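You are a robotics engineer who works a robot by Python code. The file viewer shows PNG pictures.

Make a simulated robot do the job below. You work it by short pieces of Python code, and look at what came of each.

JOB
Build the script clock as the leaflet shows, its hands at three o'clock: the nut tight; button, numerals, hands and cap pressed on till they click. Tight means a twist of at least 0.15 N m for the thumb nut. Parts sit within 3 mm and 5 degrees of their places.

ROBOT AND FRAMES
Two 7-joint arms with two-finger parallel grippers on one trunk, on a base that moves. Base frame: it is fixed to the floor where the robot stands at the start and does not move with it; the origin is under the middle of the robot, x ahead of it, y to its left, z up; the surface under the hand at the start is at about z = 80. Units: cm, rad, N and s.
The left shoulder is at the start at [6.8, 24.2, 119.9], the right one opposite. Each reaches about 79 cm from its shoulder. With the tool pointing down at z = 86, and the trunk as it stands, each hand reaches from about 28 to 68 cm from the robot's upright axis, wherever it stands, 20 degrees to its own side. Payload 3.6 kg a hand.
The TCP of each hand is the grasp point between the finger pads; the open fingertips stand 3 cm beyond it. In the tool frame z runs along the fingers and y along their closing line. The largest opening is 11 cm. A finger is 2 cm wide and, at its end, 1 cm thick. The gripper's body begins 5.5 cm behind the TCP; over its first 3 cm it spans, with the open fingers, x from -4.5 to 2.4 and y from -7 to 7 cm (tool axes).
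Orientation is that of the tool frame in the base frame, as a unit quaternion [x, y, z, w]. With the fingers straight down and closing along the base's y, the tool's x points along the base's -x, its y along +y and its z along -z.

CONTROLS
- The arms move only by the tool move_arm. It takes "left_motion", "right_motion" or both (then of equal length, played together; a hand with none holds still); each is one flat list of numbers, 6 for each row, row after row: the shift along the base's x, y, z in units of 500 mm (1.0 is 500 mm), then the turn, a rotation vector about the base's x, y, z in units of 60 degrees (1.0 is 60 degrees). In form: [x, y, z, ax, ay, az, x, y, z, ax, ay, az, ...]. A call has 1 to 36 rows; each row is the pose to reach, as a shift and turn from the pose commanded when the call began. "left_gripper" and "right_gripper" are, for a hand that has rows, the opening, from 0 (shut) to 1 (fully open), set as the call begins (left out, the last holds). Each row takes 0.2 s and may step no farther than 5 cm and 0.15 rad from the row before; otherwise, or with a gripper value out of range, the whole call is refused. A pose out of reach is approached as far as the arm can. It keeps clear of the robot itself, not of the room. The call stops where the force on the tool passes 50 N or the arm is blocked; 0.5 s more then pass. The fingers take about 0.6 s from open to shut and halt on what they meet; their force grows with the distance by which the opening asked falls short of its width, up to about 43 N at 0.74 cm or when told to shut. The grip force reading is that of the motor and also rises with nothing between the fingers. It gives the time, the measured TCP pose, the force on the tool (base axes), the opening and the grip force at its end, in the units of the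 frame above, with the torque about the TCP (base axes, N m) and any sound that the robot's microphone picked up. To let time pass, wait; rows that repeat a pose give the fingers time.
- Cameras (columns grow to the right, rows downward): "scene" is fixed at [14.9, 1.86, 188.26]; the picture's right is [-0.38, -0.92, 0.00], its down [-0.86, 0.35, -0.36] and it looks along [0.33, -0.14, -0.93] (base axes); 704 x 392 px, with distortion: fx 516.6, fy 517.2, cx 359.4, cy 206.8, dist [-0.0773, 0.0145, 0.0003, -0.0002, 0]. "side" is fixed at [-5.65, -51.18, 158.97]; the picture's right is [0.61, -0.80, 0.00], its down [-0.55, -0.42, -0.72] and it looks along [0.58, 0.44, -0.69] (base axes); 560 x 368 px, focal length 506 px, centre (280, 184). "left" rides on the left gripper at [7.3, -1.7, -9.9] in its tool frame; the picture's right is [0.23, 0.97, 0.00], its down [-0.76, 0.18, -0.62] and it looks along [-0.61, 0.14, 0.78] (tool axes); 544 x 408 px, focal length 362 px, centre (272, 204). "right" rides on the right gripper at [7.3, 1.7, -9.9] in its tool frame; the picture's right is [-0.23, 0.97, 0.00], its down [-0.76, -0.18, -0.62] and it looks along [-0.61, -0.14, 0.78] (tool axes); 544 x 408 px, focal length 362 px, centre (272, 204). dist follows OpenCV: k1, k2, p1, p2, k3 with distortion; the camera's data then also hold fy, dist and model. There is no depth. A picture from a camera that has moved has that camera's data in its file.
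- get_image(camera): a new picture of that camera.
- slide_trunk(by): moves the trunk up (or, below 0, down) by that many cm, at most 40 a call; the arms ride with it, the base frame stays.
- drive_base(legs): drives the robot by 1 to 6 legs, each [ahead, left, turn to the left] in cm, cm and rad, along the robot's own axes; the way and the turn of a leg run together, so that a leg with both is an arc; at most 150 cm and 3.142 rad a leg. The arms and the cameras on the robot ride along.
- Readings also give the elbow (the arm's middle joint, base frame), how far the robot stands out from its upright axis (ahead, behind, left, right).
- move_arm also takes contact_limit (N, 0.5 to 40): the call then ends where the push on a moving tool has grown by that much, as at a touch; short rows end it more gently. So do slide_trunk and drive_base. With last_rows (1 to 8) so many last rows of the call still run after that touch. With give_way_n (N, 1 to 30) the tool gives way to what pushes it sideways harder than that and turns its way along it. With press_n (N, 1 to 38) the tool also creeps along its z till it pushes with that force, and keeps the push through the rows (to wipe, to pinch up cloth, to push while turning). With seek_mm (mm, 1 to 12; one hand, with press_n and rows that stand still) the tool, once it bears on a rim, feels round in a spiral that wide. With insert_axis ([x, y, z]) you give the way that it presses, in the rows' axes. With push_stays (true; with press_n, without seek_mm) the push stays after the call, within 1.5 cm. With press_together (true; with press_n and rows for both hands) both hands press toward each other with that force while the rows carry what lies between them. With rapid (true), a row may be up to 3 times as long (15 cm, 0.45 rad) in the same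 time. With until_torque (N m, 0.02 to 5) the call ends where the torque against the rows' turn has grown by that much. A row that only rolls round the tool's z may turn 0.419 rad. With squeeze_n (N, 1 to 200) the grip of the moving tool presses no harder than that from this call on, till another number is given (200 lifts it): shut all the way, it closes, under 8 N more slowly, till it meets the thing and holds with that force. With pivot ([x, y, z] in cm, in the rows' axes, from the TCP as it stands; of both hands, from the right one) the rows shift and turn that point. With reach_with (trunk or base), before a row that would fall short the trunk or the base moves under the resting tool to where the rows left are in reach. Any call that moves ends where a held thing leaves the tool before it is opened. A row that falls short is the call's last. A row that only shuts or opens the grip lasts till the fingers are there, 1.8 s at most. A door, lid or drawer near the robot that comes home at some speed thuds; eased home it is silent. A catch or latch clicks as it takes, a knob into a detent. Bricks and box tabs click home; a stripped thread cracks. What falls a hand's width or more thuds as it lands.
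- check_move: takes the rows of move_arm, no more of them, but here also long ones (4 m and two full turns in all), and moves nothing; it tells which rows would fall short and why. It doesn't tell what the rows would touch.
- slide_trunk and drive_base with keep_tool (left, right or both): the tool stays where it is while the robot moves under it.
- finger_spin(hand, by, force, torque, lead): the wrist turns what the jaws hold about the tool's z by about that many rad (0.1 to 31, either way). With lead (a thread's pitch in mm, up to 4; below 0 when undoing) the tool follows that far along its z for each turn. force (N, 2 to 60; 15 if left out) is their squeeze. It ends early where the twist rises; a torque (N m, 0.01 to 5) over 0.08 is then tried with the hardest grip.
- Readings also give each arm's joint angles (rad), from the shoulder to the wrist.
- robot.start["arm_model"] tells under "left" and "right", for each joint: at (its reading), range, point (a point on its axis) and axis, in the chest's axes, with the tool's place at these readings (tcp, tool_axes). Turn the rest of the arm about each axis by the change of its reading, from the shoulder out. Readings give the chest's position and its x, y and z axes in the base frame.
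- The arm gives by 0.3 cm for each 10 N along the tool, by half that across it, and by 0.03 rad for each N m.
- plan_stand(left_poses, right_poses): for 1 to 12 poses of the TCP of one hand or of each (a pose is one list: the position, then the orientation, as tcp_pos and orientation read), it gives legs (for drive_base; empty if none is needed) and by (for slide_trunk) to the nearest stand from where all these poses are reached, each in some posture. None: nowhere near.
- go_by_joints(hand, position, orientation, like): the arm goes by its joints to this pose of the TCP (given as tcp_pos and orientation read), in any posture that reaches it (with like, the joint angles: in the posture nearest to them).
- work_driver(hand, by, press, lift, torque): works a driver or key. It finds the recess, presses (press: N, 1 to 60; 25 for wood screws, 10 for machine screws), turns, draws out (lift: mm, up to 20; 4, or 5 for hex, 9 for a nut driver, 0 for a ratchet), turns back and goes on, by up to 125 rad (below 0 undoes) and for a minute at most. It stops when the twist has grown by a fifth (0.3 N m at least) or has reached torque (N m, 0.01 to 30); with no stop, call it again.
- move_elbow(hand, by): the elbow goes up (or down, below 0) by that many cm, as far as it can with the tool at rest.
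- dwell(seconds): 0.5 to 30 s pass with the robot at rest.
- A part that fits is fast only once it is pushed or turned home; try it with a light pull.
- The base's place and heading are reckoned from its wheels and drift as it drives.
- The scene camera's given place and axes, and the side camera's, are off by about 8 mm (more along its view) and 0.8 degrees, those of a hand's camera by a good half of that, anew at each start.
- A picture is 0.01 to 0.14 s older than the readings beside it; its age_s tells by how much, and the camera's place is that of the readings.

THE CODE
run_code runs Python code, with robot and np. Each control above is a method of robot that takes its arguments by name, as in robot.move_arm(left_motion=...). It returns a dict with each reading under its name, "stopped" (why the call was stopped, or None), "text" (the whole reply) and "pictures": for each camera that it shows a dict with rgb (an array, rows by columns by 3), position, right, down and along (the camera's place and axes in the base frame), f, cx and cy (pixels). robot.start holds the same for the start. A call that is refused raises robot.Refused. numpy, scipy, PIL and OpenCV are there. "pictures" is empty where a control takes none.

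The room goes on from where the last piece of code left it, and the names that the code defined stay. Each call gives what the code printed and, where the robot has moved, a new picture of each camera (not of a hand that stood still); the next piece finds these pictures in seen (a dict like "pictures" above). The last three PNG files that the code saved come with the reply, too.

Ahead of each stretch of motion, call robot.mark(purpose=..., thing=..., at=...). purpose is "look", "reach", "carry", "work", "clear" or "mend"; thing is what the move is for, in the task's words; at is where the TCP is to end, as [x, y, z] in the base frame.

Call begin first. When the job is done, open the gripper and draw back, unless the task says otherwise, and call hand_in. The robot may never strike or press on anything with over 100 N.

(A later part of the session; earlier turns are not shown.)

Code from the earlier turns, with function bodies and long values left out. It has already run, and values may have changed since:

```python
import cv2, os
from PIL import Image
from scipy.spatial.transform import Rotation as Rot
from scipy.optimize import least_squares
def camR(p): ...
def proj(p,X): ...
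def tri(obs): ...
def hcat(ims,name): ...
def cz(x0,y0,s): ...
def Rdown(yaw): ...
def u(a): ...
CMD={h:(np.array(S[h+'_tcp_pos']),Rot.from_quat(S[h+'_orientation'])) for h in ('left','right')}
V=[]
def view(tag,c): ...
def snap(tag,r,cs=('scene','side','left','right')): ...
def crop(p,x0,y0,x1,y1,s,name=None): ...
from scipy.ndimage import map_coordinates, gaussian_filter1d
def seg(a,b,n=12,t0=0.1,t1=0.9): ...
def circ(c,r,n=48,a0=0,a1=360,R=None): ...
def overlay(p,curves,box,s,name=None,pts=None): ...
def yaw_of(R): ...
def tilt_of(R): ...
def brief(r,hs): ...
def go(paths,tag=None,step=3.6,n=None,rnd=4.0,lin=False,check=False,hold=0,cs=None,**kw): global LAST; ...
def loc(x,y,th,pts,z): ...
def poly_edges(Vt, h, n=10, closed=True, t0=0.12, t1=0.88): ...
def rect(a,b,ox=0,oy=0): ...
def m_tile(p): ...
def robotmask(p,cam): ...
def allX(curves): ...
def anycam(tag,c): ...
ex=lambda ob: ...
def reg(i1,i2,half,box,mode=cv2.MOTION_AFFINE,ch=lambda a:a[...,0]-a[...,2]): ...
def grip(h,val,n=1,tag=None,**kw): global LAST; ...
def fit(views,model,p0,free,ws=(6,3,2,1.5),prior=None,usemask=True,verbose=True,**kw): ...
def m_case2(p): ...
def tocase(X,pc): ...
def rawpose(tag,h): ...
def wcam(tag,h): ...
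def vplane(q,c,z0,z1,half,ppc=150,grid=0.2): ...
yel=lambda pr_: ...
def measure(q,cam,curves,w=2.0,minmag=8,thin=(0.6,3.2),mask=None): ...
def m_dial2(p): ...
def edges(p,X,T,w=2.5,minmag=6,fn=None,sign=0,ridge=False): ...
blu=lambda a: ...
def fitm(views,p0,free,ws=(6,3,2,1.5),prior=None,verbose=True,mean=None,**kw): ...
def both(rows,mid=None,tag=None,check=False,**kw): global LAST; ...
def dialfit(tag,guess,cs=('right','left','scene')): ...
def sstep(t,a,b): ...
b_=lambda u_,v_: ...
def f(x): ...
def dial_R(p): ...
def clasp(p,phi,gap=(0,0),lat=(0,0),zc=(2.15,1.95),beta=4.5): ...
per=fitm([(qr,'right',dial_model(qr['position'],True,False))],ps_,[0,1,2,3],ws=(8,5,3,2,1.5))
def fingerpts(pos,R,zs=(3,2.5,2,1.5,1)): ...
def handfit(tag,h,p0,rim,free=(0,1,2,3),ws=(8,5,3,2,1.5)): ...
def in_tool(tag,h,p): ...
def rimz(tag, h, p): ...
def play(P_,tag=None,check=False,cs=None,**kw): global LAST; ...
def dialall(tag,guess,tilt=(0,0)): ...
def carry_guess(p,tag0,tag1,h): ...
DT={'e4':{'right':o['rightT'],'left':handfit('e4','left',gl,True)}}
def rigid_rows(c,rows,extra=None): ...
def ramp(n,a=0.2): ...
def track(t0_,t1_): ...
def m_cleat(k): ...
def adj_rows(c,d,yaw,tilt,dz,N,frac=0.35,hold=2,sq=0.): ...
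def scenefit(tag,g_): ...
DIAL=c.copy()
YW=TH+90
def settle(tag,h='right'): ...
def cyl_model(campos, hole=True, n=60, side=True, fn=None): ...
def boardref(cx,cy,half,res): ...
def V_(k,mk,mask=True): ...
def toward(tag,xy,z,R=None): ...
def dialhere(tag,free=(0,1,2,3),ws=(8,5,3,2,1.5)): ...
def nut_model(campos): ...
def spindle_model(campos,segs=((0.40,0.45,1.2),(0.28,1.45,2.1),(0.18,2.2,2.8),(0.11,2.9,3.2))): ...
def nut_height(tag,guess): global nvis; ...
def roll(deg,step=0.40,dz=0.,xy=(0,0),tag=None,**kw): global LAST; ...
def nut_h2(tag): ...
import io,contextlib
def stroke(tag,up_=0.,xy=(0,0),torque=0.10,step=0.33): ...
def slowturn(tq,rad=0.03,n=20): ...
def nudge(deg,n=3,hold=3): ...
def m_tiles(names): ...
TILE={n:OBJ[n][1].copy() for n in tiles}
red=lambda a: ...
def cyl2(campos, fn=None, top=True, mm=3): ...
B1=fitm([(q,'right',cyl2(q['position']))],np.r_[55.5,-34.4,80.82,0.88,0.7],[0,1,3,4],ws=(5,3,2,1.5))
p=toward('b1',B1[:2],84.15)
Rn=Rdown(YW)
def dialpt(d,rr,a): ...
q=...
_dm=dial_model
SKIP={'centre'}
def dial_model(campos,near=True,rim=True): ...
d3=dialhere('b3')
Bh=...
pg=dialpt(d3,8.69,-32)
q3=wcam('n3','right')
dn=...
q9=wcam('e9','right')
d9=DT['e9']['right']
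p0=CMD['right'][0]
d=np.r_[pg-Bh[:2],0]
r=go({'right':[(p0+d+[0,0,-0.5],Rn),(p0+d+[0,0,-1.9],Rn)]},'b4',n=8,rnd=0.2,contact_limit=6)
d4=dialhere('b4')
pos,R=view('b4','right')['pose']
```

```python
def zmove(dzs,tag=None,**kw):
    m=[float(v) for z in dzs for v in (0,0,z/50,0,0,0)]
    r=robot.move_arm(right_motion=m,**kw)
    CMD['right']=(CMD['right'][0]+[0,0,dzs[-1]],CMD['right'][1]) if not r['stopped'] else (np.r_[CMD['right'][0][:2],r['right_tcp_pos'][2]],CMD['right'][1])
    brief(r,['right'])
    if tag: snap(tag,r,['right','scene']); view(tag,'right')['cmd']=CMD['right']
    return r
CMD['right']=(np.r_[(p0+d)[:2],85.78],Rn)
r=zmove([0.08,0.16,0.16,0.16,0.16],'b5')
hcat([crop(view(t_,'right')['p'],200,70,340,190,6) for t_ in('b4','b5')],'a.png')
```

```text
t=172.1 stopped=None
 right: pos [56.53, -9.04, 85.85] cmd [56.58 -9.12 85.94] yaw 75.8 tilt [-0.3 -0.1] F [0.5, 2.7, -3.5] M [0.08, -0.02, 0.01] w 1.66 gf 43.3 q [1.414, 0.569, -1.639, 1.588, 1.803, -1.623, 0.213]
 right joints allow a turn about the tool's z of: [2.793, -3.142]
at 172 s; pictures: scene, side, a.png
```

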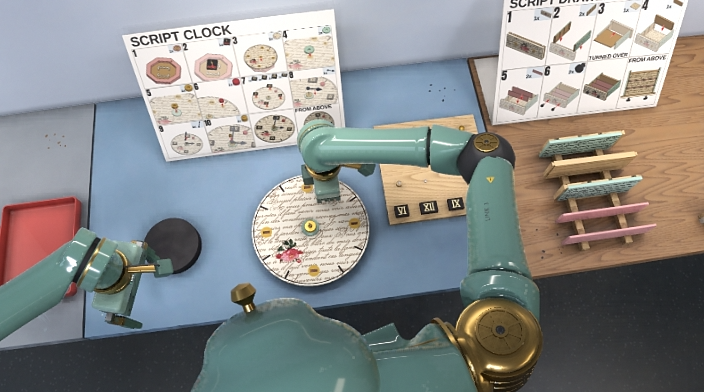

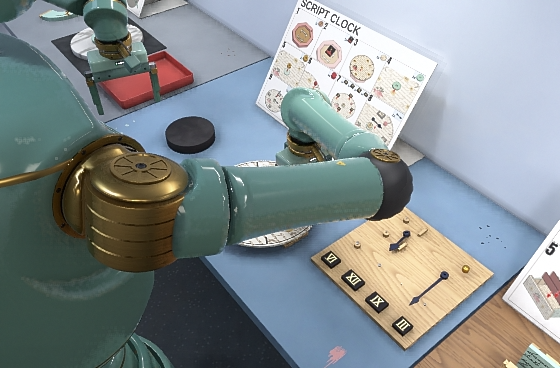

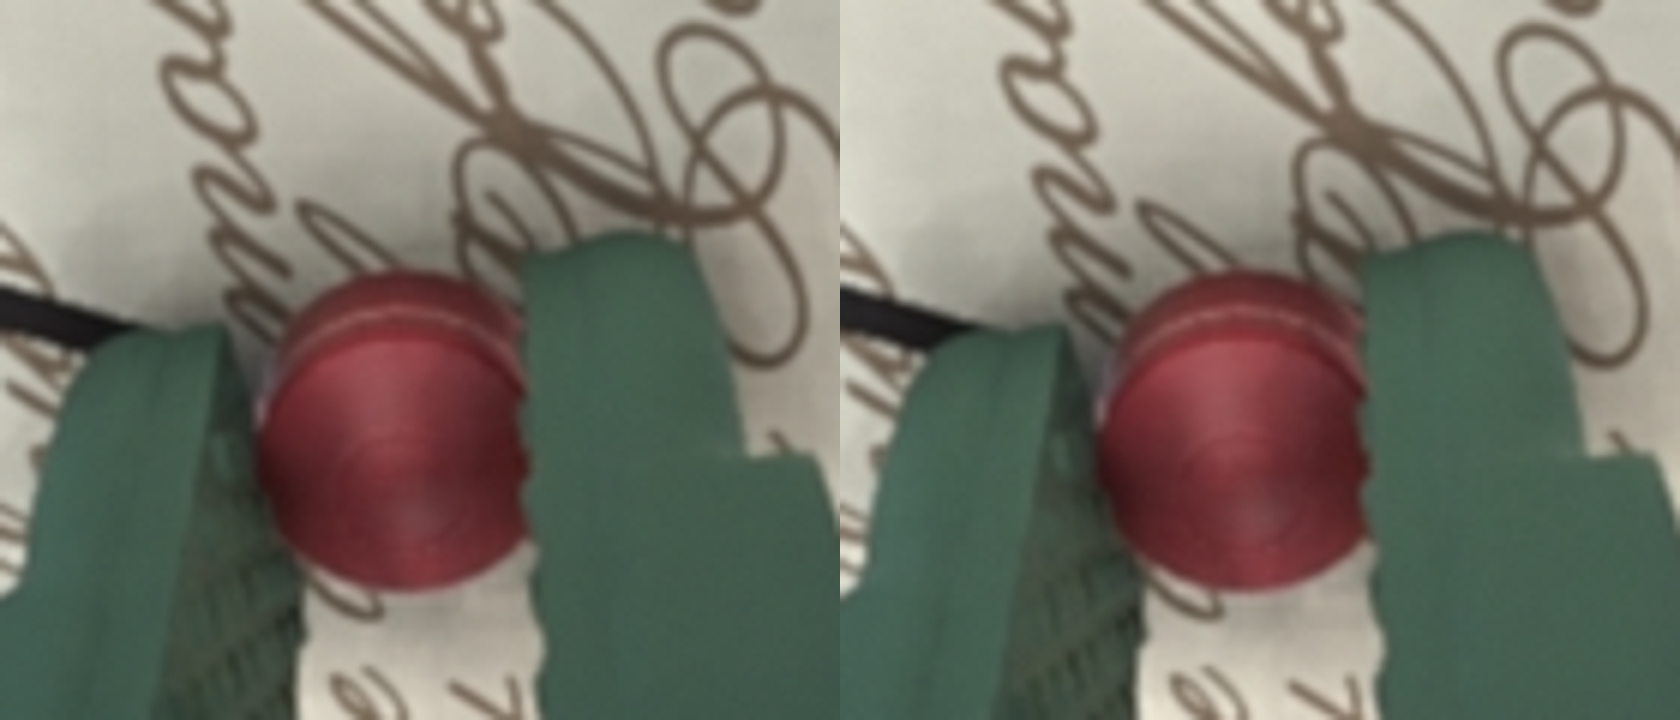

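```python
# leaflet plane from its corners
qs=anycam('n1','scene'); qd=anycam('start','side')
a_=cz(110,0,5); b_=cz(245,0,5)
LC=[tri([(qs,*a_(*s_)),(qd,*b_(*d_))])[0] for s_,d_ in[((283,808),(55,522)),((1180,692),(625,952)),((1119,44),(966,318))]]
print(LC); ex_=LC[1]-LC[0]; ey_=LC[2]-LC[1]; print(np.linalg.norm(ex_),np.linalg.norm(ey_))
def leaf(q,u0,u1,v0,v1,ppc=45):
    W_=int((u1-u0)*np.linalg.norm(ex_)*ppc);H_=int((v1-v0)*np.linalg.norm(ey_)*ppc)
    U,Vv=np.meshgrid(np.linspace(u0,u1,W_),np.linspace(v1,v0,H_)); X=LC[0]+U[...,None]*ex_+Vv[...,None]*ey_
    uv=(proj(q,X)-.5).astype(np.float32); return Image.fromarray(cv2.remap(q['rgb'],uv[...,0],uv[...,1],cv2.INTER_CUBIC))
hcat([leaf(wcam('drv','left'),0.45,1,0,0.33),leaf(qs,0.45,1,0,0.33)],'a.png')
hcat([leaf(qs,0.48,1,0.3,0.62),leaf(qd,0.48,1,0.3,0.62)],'b.png')
hcat([leaf(wcam('b3','right'),0.45,1,0,0.33,30),leaf(wcam('n3','right'),0.45,1,0,0.33,30),leaf(wcam('start','left'),0.45,1,0,0.33,30)],'c.png')
```

```text
[array([79.198, 22.273, 80.11 ]), array([ 69.119, -18.296,  79.893]), array([ 83.422, -21.973, 106.13 ])]
41.80299769395741 30.1073301285475
at 172 s; pictures: b.png
```

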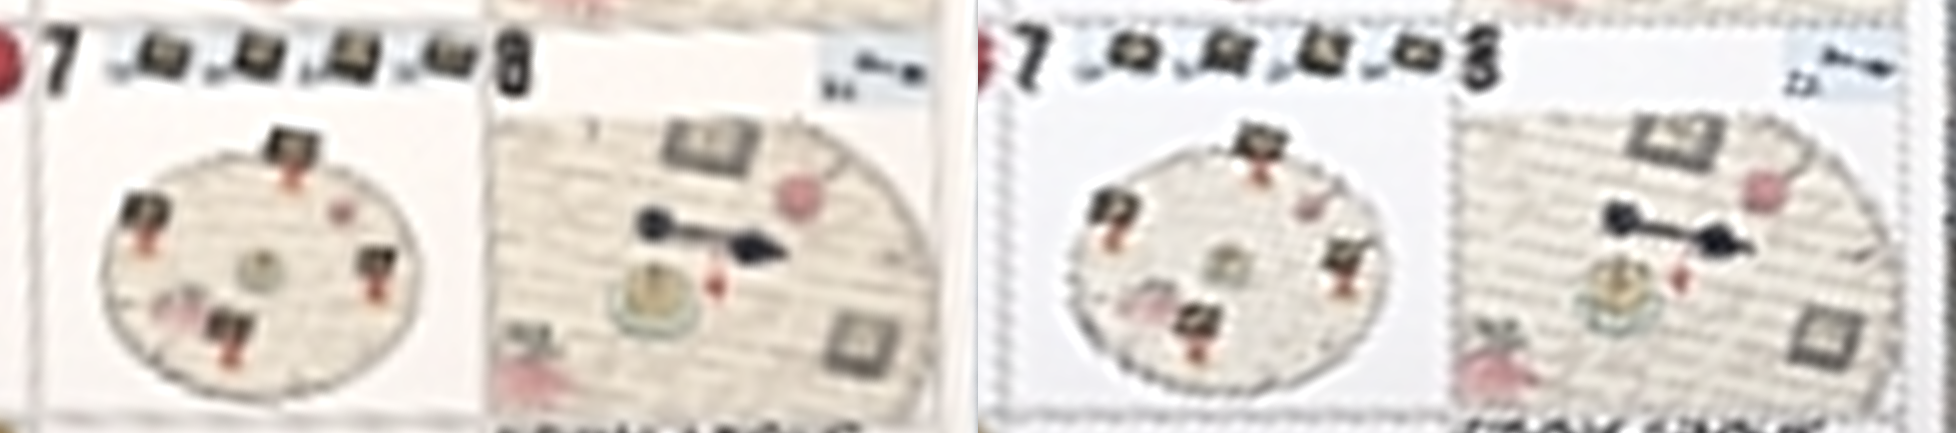

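```python
hcat([leaf(wcam('drv','left'),0.48,1,0,0.33,42),leaf(qs,0.48,1,0,0.33,42)],'a.png')
hcat([leaf(wcam('b3','right'),0.48,1,0,0.33,42),leaf(wcam('n3','right'),0.48,1,0,0.33,42)],'c.png')
```

```text
at 172 s; pictures: a.png, c.png
```

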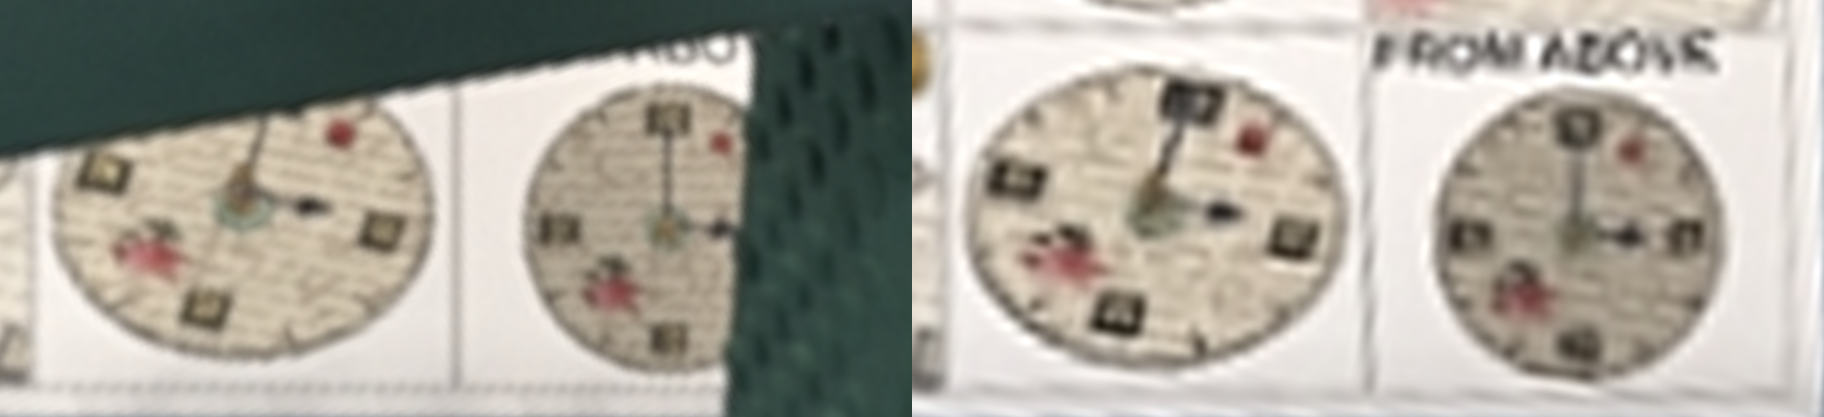

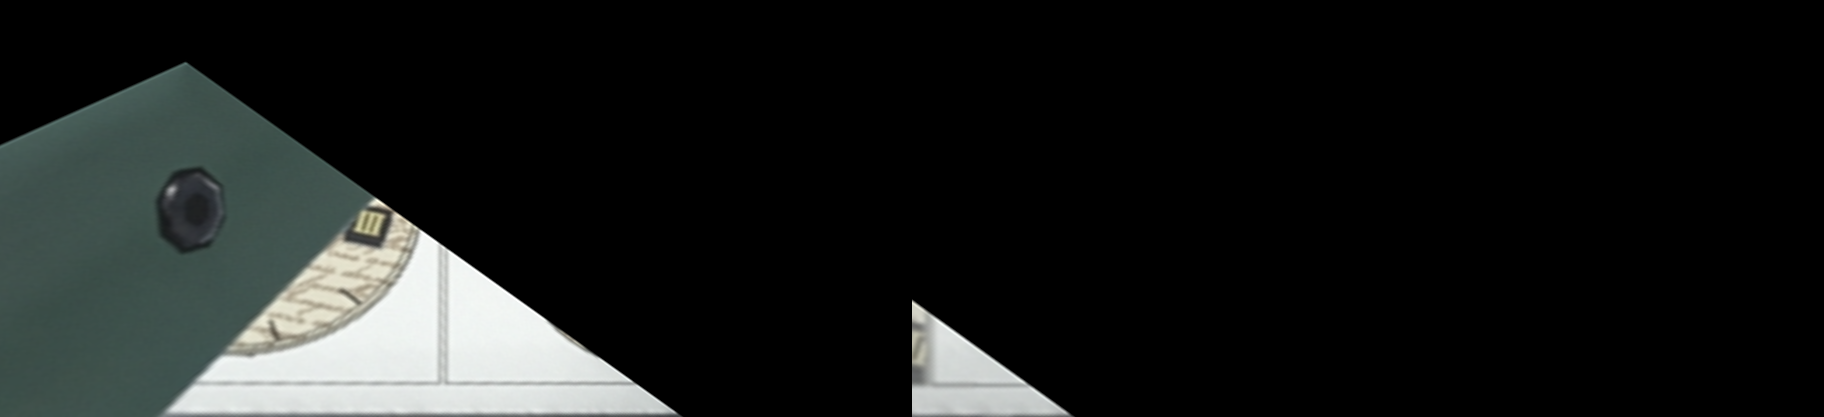

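```python
qb=wcam('b3','right')
hcat([crop(qb,0,275,60,325,14),leaf(qb,0.62,0.76,0.08,0.24,150)],'a.png')
for v in V:
    if v['cam'] in('left','right'):
        q_=wcam(v['tag'],v['cam']) if view(v['tag'],v['cam']) is v else None
        if q_ is None: continue
        U,Vv=np.meshgrid(np.linspace(0.02,0.98,25),np.linspace(0.03,0.62,15)); X=(LC[0]+U[...,None]*ex_+Vv[...,None]*ey_).reshape(-1,3)
        uv=proj(q_,X); ok=(((X-q_['position'])@camR(q_)[2])>1)&(uv[:,0]>0)&(uv[:,0]<544)&(uv[:,1]>0)&(uv[:,1]<408)
        m=robotmask(q_,v['cam']); iu=uv[ok].astype(int); n_=(~m[iu[:,1],iu[:,0]]&(iu[:,1]<320)).sum()
        if n_>3: print(v['tag'],v['cam'],n_,end='; ')
```

```text
start left 27; drv left 94; drv right 5; w3 right 4; n3 right 5; b3 right 14; b4 right 7; b5 right 7;
at 172 s; pictures: a.png
```

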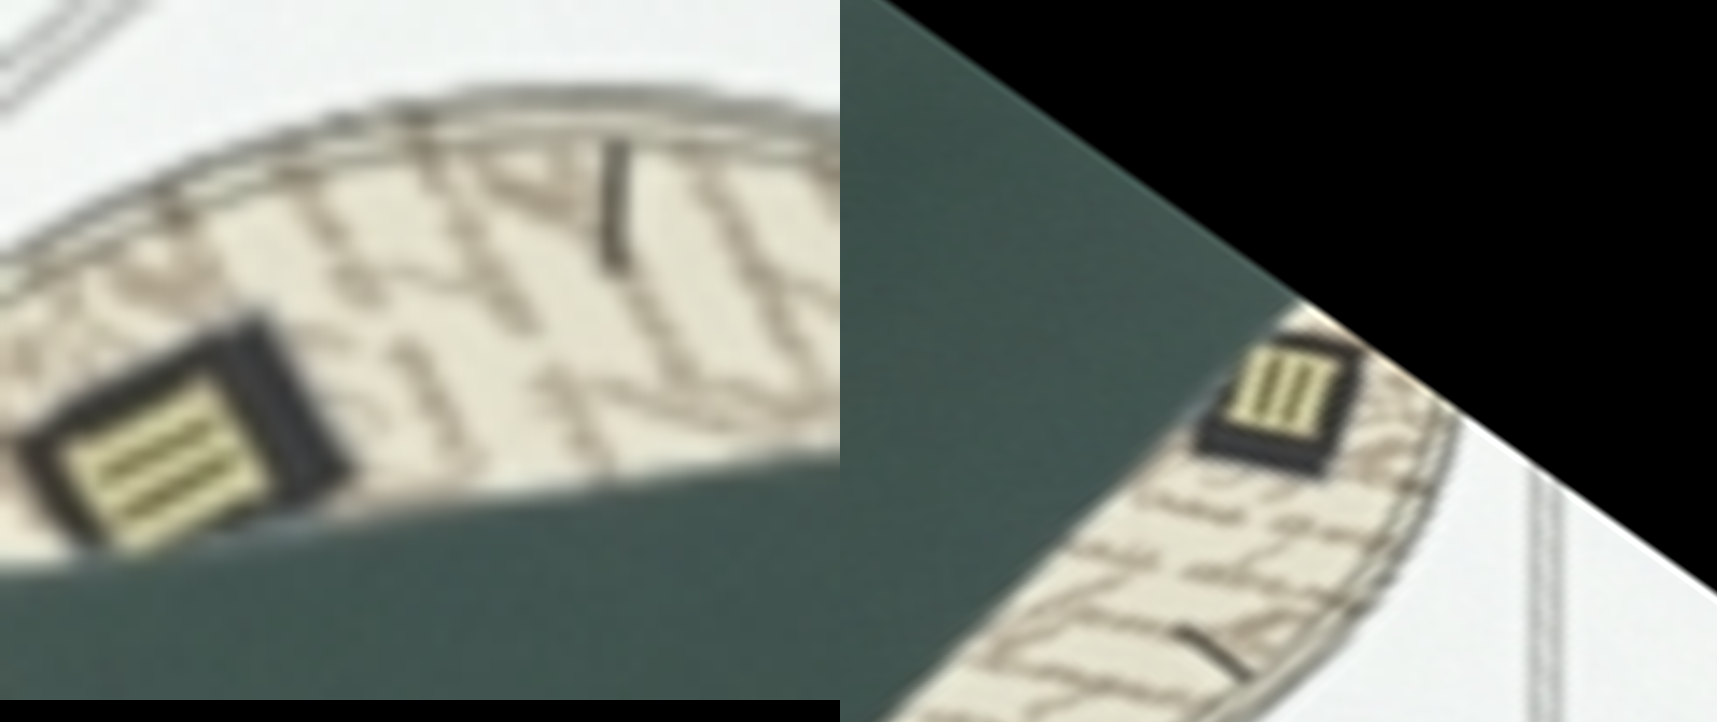

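```python
SKIP.add('peg')
robot.mark(purpose='clear',thing='button',at=[56.6,-9.1,88.5])
r=grip('right',0.28)
YT=75.6
def hover_tile(n,tag,lift=89.0):
    p0=CMD['right'][0]; c=TILE[n][:2]+[0.04,0.0]
    robot.mark(purpose='reach',thing='numeral '+n,at=[*map(float,c),84.1])
    r=go({'right':[((p0[0],p0[1],lift),CMD['right'][1]),((*c,lift-0.5),Rdown(YT)),((*c,86.0),Rdown(YT))]},tag,rnd=2.0,right_gripper=0.35)
    settle(tag); q=wcam(tag,'right'); t_=TILE[n].copy(); t_[3]=81.56
    t1=fit([(q,'right')],m_tile,t_,[0,1,2],ws=(6,3,2,1.5),minmag=3); t2=fit([(q,'right')],m_tile,t1,[0,1,2,3],ws=(2,1.5),minmag=3)
    overlay(q,[allX(m_tile(t1))],(170,40,370,210),5,'a.png'); return t1
t1=hover_tile('XII','x1')
```

```text
t=173.2 stopped=None
 right: pos [56.52, -9.06, 85.82] cmd [56.58 -9.12 85.94] yaw 75.8 tilt [-0.1 -0.4] F [0.9, -0.4, -1.1] M [0.05, 0.0, -0.02] w 3.07 gf 0.1 q [1.414, 0.567, -1.639, 1.587, 1.801, -1.625, 0.216]
 right joints allow a turn about the tool's z of: [2.793, -3.142]
t=175.8 stopped=None
 right: pos [45.6, -28.37, 86.12] cmd [ 45.71 -28.3   86.  ] yaw 75.8 tilt [-0.1 -0.4] F [0.6, -0.1, 0.4] M [-0.02, 0.02, 0.04] w 3.86 gf 0.1 q [1.312, 1.246, -1.621, 2.018, 1.698, -1.494, -0.068]
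 right joints allow a turn about the tool's z of: [2.967, -2.967]
reading-cmd [-0.11 -0.05  0.08] tilt [-0.19 -0.36]
[ 45.628 -28.26  -14.048  81.56    1.265   1.87 ] sd [0.004 0.004 0.2  ] n 44 med 0.12
[ 45.555 -28.367 -14.36   81.763   1.265   1.87 ] sd [0.009 0.017 0.177 0.03 ] n 45 med 0.12
at 176 s; pictures: scene, right, side, a.png
```

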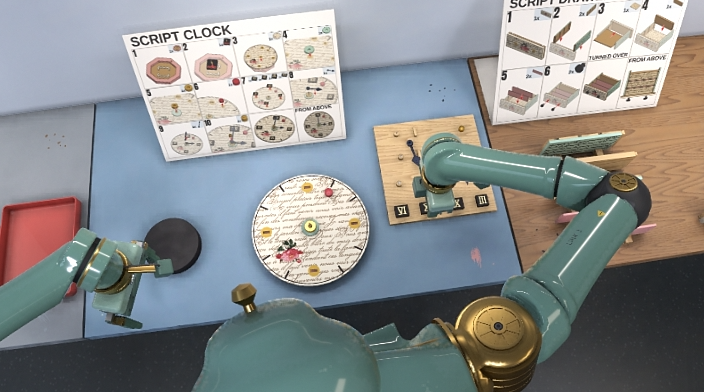

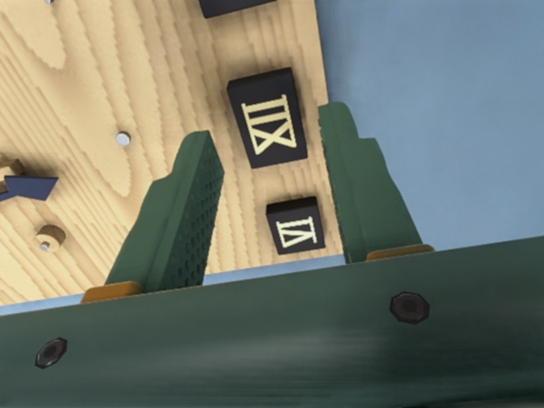

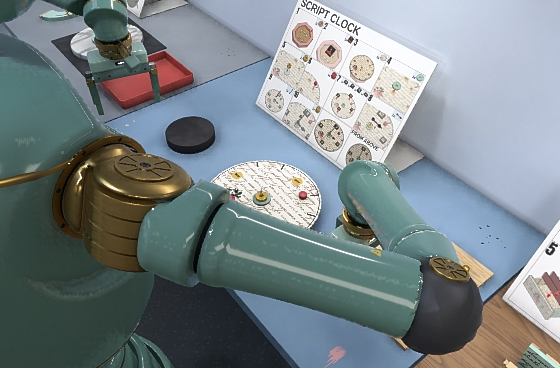

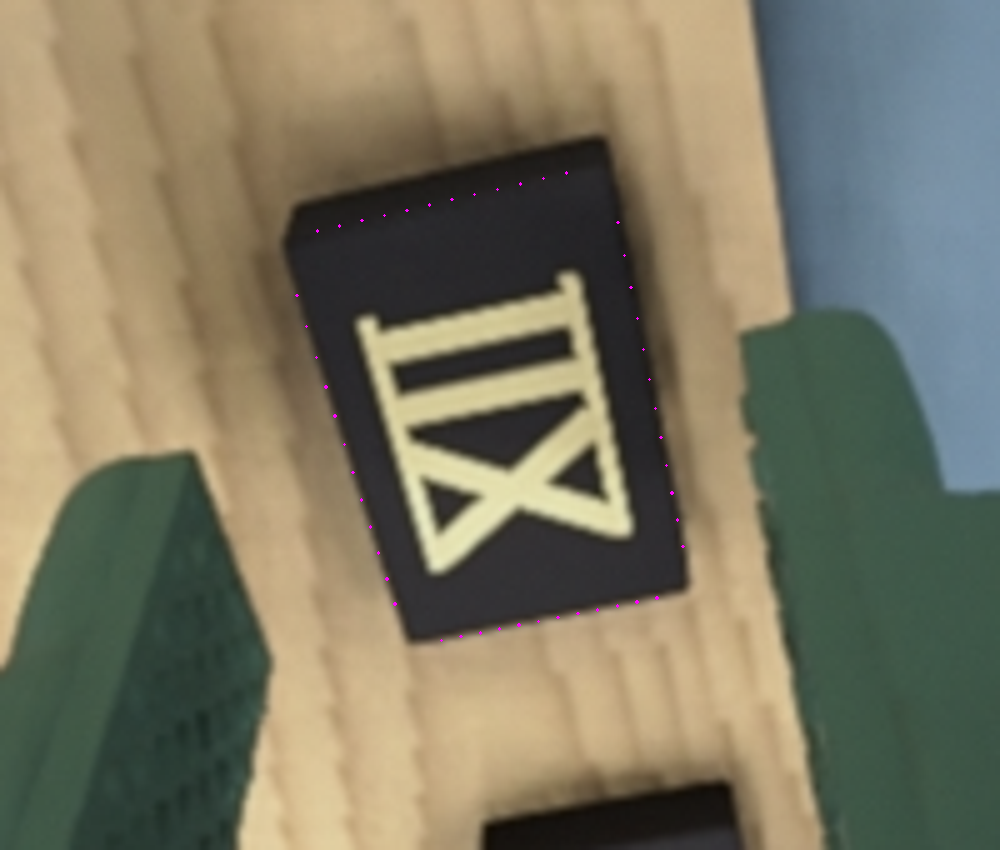

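```python
def m_tile2(p):
    x,y,th,zb,a,b,hh=p; Vt=loc(x,y,th,rect(a,b),zb+hh); o=poly_edges(Vt,0,14)
    o[2]=o[2]+(dict(minmag=2),)
    return o+[(*seg(Vt[2]-[0,0,hh],Vt[3]-[0,0,hh],14),0)]
def fit_tile(tag,n,free=(0,1,2,4,5,6)):
    q=wcam(tag,'right'); t_=TILE[n]; p=np.array([t1[0],t1[1],t1[2],80.85,t_[4]+0.015,t_[5]+0.02,0.75])
    return fit([(q,'right')],m_tile2,p,list(free),ws=(3,2,1.5))
T={}; T['XII']=fit_tile('x1','XII')
SLOT={'XII':0,'IX':90,'VI':180,'III':-90}
def pick_tile(n,tag):
    tp=T[n]; Rn=Rdown(YT+(tp[2]+14.4)*0.5); p=toward(tag,tp[:2],84.12)
    robot.mark(purpose='reach',thing='numeral '+n,at=[float(v) for v in p])
    with contextlib.redirect_stdout(io.StringIO()): r=go({'right':[(p+[0,0,1.2],Rn),(p,Rn)]},n=3,rnd=0.4)
    r=grip('right',0.0,tag=tag+'g',squeeze_n=200)
    if not 2.2<r['right_grip_width']<2.8: return None
    sl=dialpt(DIAL,9.365,SLOT[n])+[0.03,0.0]; Rp=Rdown(DIAL[2]+90)
    robot.mark(purpose='carry',thing='numeral '+n,at=[*map(float,sl),85.8])
    zt=89.0 if n in('III','XII','VI') else 91.5
    r=go({'right':[((p[0],p[1],zt+0.5),Rn),((*sl,zt+0.5),Rp),((*sl,87.3),Rp)]},tag+'h',rnd=2.6)
    return Rp
Rp=pick_tile('XII','x1')
d3=dialhere('x1h'); q=wcam('x1h','right'); pos,R=view('x1h','right')['pose']; print(pos,tilt_of(R),pos[2]-d3[3])
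overlay(q,[allX(dial_model(q['position'],True,False)(d3))],(0,0,544,320),2.8,'a.png')
```

```text
[ 45.6   -28.271 -14.271  80.85    1.285   1.864   0.747] sd [0.004 0.006 0.132 0.003 0.005 0.017] n 69 med 0.06
t=177.3 stopped=None
 right: pos [45.54, -28.29, 84.15] cmd [ 45.67 -28.24  84.09] yaw 75.8 tilt [-0.1 -0.4] F [0.9, -0.5, 0.1] M [0.01, 0.05, 0.01] w 2.44 gf 42.5 q [1.271, 1.222, -1.63, 1.984, 1.644, -1.443, -0.08]
 right joints allow a turn about the tool's z of: [2.967, -2.793]
t=180.4 stopped=None
 right: pos [59.78, -5.48, 87.32] cmd [59.68 -5.38 87.3 ] yaw 73.7 tilt [-0.  -0.3] F [-0.4, -0.3, -0.5] M [-0.04, 0.02, -0.01] w 2.44 gf 43.9 q [1.433, 0.419, -1.604, 1.401, 1.855, -1.672, 0.223]
 right joints allow a turn about the tool's z of: [3.142, -3.316]
dial [ 50.772  -2.557 -16.709  82.417] sd [0.006 0.007 0.042 0.011] [(66, 0.09)]
[59.708 -5.429 87.311] [-0.125 -0.205] 4.89420799882582
at 180 s; pictures: scene, right, side, a.png
```

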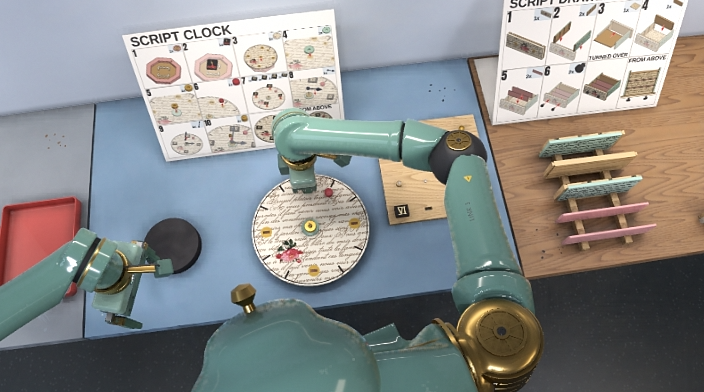

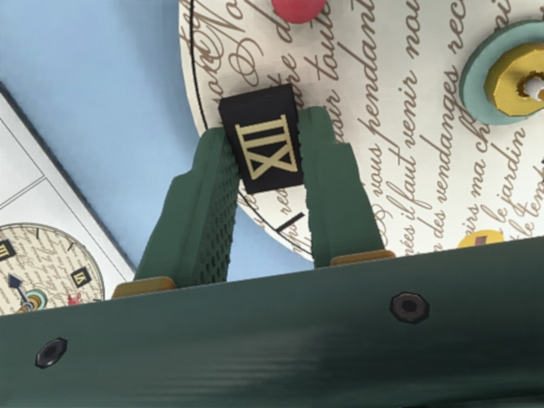

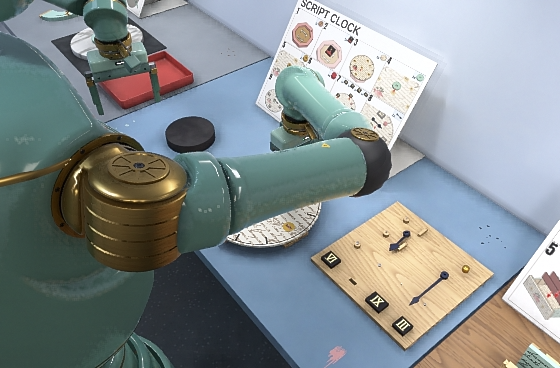

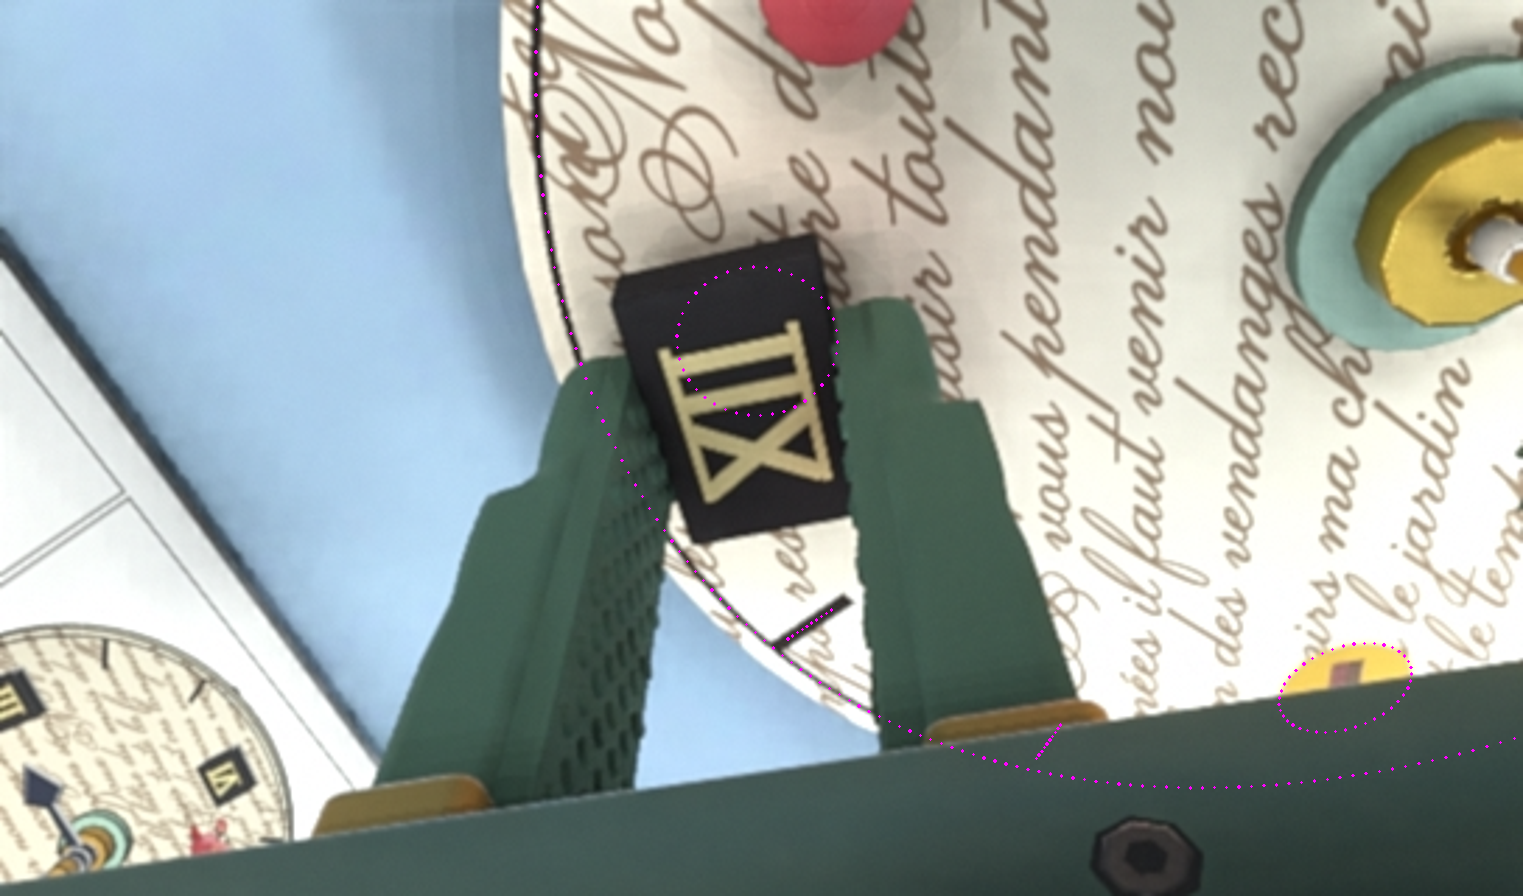

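```python
leaf(q,0.48,0.76,0.02,0.25,90).save('c.png')
PPC=30; HALF=12.6; NPX=int(2*HALF*PPC)
gs=(np.arange(NPX)+.5)/PPC-HALF; GA,GB=np.meshgrid(-gs,-gs,indexing='ij')
def dial_xyz(d,A_,B_):
    Rt=dial_R(d).as_matrix(); c,s=np.cos(np.radians(d[2])),np.sin(np.radians(d[2]))
    L=np.stack([A_*c-B_*s,A_*s+B_*c,0*A_],-1); return d[[0,1,3]]+L@Rt.T
def feat(q,cam='right',extra=None):
    g_=q['rgb'].astype(np.float32)[...,2]; m=robotmask(q,cam).copy()
    H,W=g_.shape; yy,xx=np.mgrid[:H,:W]
    if cam=='right': m|=yy>(314-0.1435*xx-5)
    else: m|=yy>(222+0.15*xx-5)
    if extra is not None: m|=extra
    w=(~m).astype(np.float32); bg=cv2.GaussianBlur(g_*w,(0,0),9)/np.maximum(cv2.GaussianBlur(w,(0,0),9),1e-3)
    return np.clip(g_/np.maximum(bg,5)-1,-0.7,0.5),m
def hull_mask(q,X,pad=4):
    m=np.zeros(q['rgb'].shape[:2],np.uint8); cv2.fillConvexPoly(m,cv2.convexHull(proj(q,X).astype(np.int32)),1); return cv2.dilate(m,np.ones((2*pad+1,)*2,np.uint8))>0
def cylpts(c,r,z0,z1): return np.r_[circ((c[0],c[1],z0),r,16)[0],circ((c[0],c[1],z1),r,16)[0]]
def toolmask(tag,hx=2.1):
    q=wcam(tag,'right'); pos,R=view(tag,'right')['pose']; w=view(tag,'right')['r']['right_grip_width']/2
    m=hull_mask(q,pos+R.apply([[x,y,z] for x in(-hx,hx) for y in(-w,w) for z in(2.0,3.8)])) if hx else np.zeros((408,544),bool)
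    for s in(-1,1): m|=hull_mask(q,pos+R.apply([[x,s*(w+y),z] for x in(-1.1,1.1) for y,z in((0,3),(1.1,3),(0,-5),(2.3,-5),(1.8,0.6))]))
    return m
def centremask(q,d): return hull_mask(q,cylpts(d,2.0,d[3],d[3]+0.5))|hull_mask(q,cylpts(d,1.3,d[3],d[3]+1.7))|hull_mask(q,cylpts(d,0.5,d[3],d[3]+3.5))
SK=set(SKIP); SKIP.clear(); SKIP.add('centre'); acc=np.zeros((NPX,NPX));ws_=np.zeros((NPX,NPX)); REF={}
for tag,g_ in (('w3',None),('w4',None),('w5',None),('n3',None),('n4',None),('n5',None),('n7',None),('n90',None),('t0',None),('t3',None),('e9',DT['e9']['right']),('e1',per)):
    q_=wcam(tag,'right'); g0=g_ if g_ is not None else np.r_[50.6,-2.72,-14.5 if tag[0]!='t' else -15.6,82.5,DIAL[4:]]
    with contextlib.redirect_stdout(io.StringIO()): d=fitm([(q_,'right',dial_model(q_['position'],True,False))],g0,[0,1,2,3],ws=(8,5,3,2,1.5))
    ex2=toolmask(tag,2.1 if g_ is None else 0)
    if g_ is None: ex2=ex2|centremask(q_,d)
    F_,m=feat(q_,'right',ex2); X=dial_xyz(d,GA,GB); uv=(proj(q_,X)-.5).astype(np.float32); dist=np.linalg.norm(X-q_['position'],axis=-1)
    val=cv2.remap(F_,uv[...,0],uv[...,1],cv2.INTER_LINEAR); ok=cv2.remap((~m).astype(np.float32),uv[...,0],uv[...,1],cv2.INTER_LINEAR,borderValue=0)>0.99
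    ok&=(((X-q_['position'])@camR(q_)[2])>2)&(np.hypot(GA,GB)<(12.3 if tag!='e1' else 11.6))
    w=ok/dist**5; acc+=w*val; ws_+=w; REF[tag]=d
SKIP.update(SK)
MAP=(acc/np.maximum(ws_,1e-20)).astype(np.float32); MAPOK=cv2.erode((ws_>0).astype(np.uint8),np.ones((7,7),np.uint8))>0
Image.fromarray(np.clip((MAP+0.7)*230,0,255).astype(np.uint8)*(ws_>0)).resize((1100,1100)).save('a.png')
```

```text
at 180 s; pictures: c.png, a.png
```

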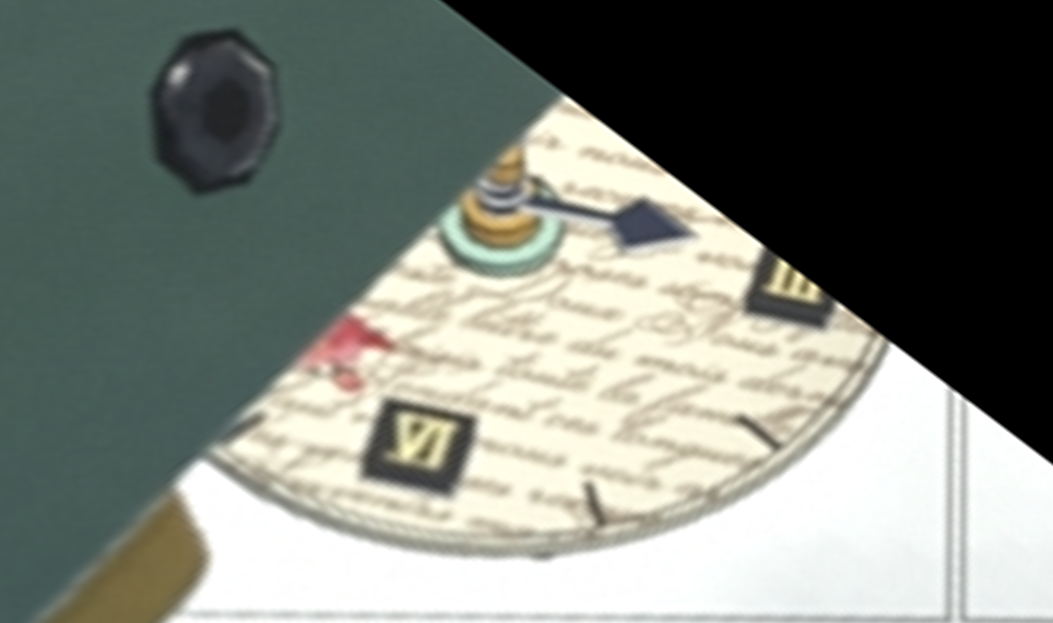

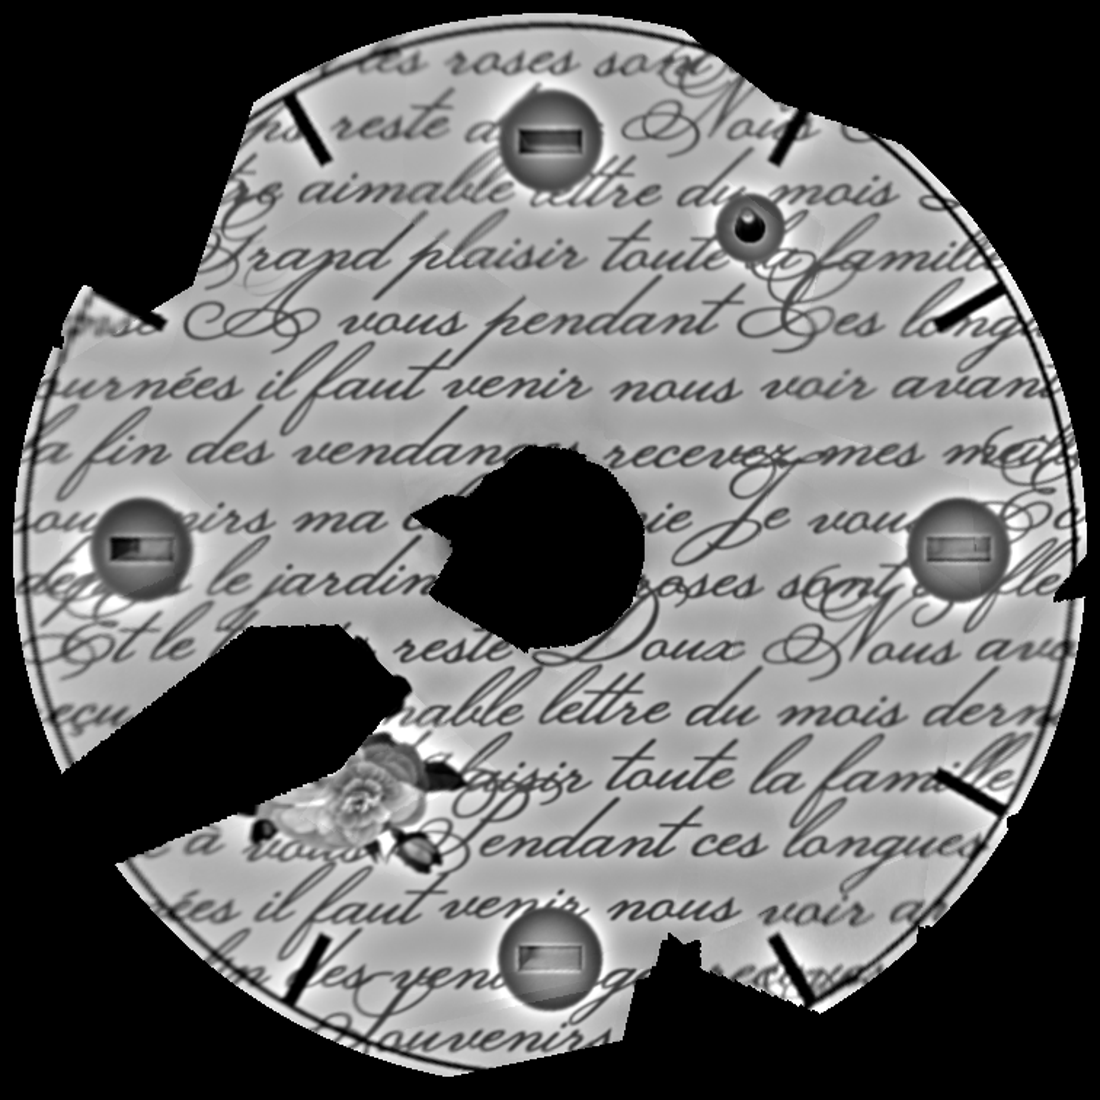

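```python
PLACED=[]
def dialreg(tag,g0=None,hx=2.2,tilt=False,extra=None):
    q=wcam(tag,'right'); d=(DIAL if g0 is None else g0).copy(); d[11:13]=0
    ex2=toolmask(tag,hx)|centremask(q,d)|hull_mask(q,cylpts(dialpt(d,8.69,-32),1.0,d[3],d[3]+1.2))
    for n in PLACED:
        Vt=loc(*dialpt(d,9.365,SLOT[n]),d[2],rect(1.4,2.0),d[3]); ex2|=hull_mask(q,np.r_[Vt,Vt+[0,0,0.85]])
    if extra is not None: ex2|=extra
    F_,m=feat(q,'right',ex2); m=cv2.dilate(m.astype(np.uint8),np.ones((5,5),np.uint8))>0
    A_,B_=GA[::2,::2],GB[::2,::2]; X=dial_xyz(d,A_,B_); uv=proj(q,X); iu=np.clip(uv.astype(int),0,[543,407])
    ok=MAPOK[::2,::2]&~m[iu[...,1],iu[...,0]]&(uv[...,0]>8)&(uv[...,0]<536)&(uv[...,1]>8)&(uv[...,1]<400)&(((X-q['position'])@camR(q)[2])>2)
    free=[0,1,2,3]+([11,12] if tilt else [])
    for sg in(0.2,0.08,0.03):
        Mb=cv2.GaussianBlur(MAP,(0,0),sg*PPC)[::2,::2][ok]; Fb=cv2.GaussianBlur(np.where(m,0,F_).astype(np.float32),(0,0),sg*24)
        def f(y):
            z=d.copy(); z[free]=y; uv=proj(q,dial_xyz(z,A_[ok],B_[ok])); return map_coordinates(Fb,[uv[:,1]-.5,uv[:,0]-.5],order=1)-Mb
        s=least_squares(f,d[free],loss='soft_l1',f_scale=0.08,diff_step=None,x_scale=np.array([.1,.1,.5,.1,.5,.5])[:len(free)],jac=lambda y:np.stack([(f(y+e)-f(y-e))/(2*e.sum()) for e in np.diag(np.array([.01,.01,.05,.01,.05,.05])[:len(free)])],1))
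        d[free]=s.x
    print('dialreg',d[free],'n',ok.sum(),'corr',round(np.corrcoef(s.fun+Mb,Mb)[0,1],3)); return d
dr=dialreg('x1h'); drt=dialreg('x1h',dr,tilt=True)
print(dialpt(dr,9.365,0),dialpt(drt,9.365,0),dialpt(d3,9.365,0))
def held_tile(tag,n,zb=None):
    q=wcam(tag,'right'); pos,R=view(tag,'right')['pose']; tp=T[n]
    p=np.r_[pos[:2],yaw_of(R)-90,pos[2]-3.28,tp[4:]]
    def m(p):
        o=m_tile2(p); Vt=loc(*p[:3],rect(p[4],p[5]),p[3]+p[6])
        return [o[0],o[2],o[4],(*seg(Vt[1],Vt[2],10,0.8,0.97),0),(*seg(Vt[3],Vt[0],10,0.03,0.2),0),(*seg(Vt[3],Vt[0],10,0.83,0.97),0)]
    a=fit([(q,'right')],m,p,[0,1,2],ws=(5,3,2,1.5)); b=fit([(q,'right')],m,a,[0,1,2,3],ws=(2,1.5))
    print('in tool',R.inv().apply(a[[0,1,3]]-pos),R.inv().apply(b[[0,1,3]]-pos))
    overlay(q,[allX(m_tile2(a))],(190,60,350,210),6,'a.png'); return a,b
ha,hb=held_tile('x1h','XII'); print('delta',dialpt(dr,9.365,0)-ha[:2],dialpt(dr,9.365,0)-hb[:2],dr[2]-ha[2])
```

```text
dialreg [ 50.777  -2.547 -16.635  82.395] n 15717 corr 0.938
dialreg [ 50.777  -2.548 -16.633  82.405  -0.016   0.069] n 15534 corr 0.958
[59.75  -5.228] [59.751 -5.229] [59.742 -5.249]
[ 59.715  -5.434 -16.431  84.031   1.285   1.864   0.747] sd [0.003 0.003 0.104] n 61 med 0.28
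[ 59.683  -5.465 -16.298  84.13    1.285   1.864   0.747] sd [0.005 0.006 0.094 0.013] n 60 med 0.1
in tool [-0.01  -0.012  3.28 ] [0.029 0.011 3.181]
delta [0.035 0.205] [0.067 0.237] -0.2044257857346139
at 180 s; pictures: a.png
```

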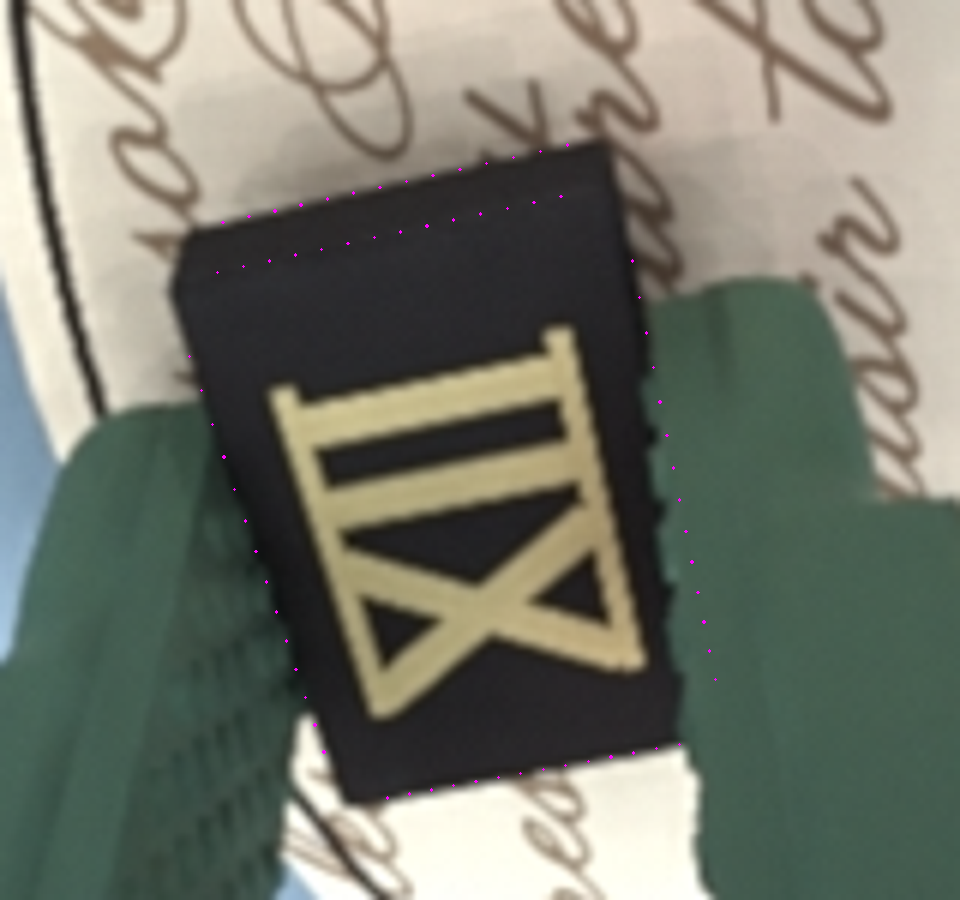

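```python
def set_tile(n,tag,dr,ha,hb,lim=7):
    p0,R0=CMD['right']; tgt=dialpt(dr,9.365,SLOT[n]); d=np.r_[tgt-(ha[:2]+hb[:2])/2,0]; Rn=Rot.from_euler('z',dr[2]-(ha[2]+hb[2])/2,degrees=True)*R0
    drop=(ha[3]+hb[3])/2-dr[3]; print('d',d,'drop',drop)
    robot.mark(purpose='work',thing='numeral '+n,at=[float(p0[0]+d[0]),float(p0[1]+d[1]),float(p0[2]-drop)])
    r=go({'right':[(p0+d+[0,0,-0.45],Rn),(p0+d+[0,0,-drop-0.4],Rn)]},tag,n=8,rnd=0.2,contact_limit=lim)
    CMD['right']=(np.r_[(p0+d)[:2],CMD['right'][0][2]],Rn)
    d4=dialreg(tag,dr); pos,R=view(tag,'right')['pose']; print('TCP over dial',pos[2]-d4[3],pos[:2]-dialpt(d4,9.365,SLOT[n]))
    crop(view(tag,'right')['p'],190,60,350,210,5,'a.png'); return r
r=set_tile('XII','x2',dr,ha,hb)
```

```text
d [0.051 0.221 0.   ] drop 1.6852725442120402
t=182.4 stopped=stopped in row 8 (right hand): the force on the tool changed by as much as was asked; the commanded pose now lies on the row's line, as far along as the tool got
 right: pos [59.66, -5.15, 85.74] cmd [59.66 -5.15 85.74] yaw 73.7 tilt [-0.  -0.3] F [2.4, -0.2, 2.0] M [-0.04, 0.04, 0.07] w 2.44 gf 43.2 q [1.403, 0.401, -1.606, 1.37, 1.82, -1.646, 0.202]
 right joints allow a turn about the tool's z of: [3.142, -3.142]
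 heard: snap
 stopped in row 8 (right hand): the force on the tool changed by as much as was asked; the commanded pose now lies on the row's line, as far along as the tool got
dialreg [ 50.689  -2.678 -15.738  82.461] n 13735 corr 0.949
TCP over dial 3.315135939317514 [-0.008  0.016]
at 182 s; pictures: scene, right, side, a.png
```

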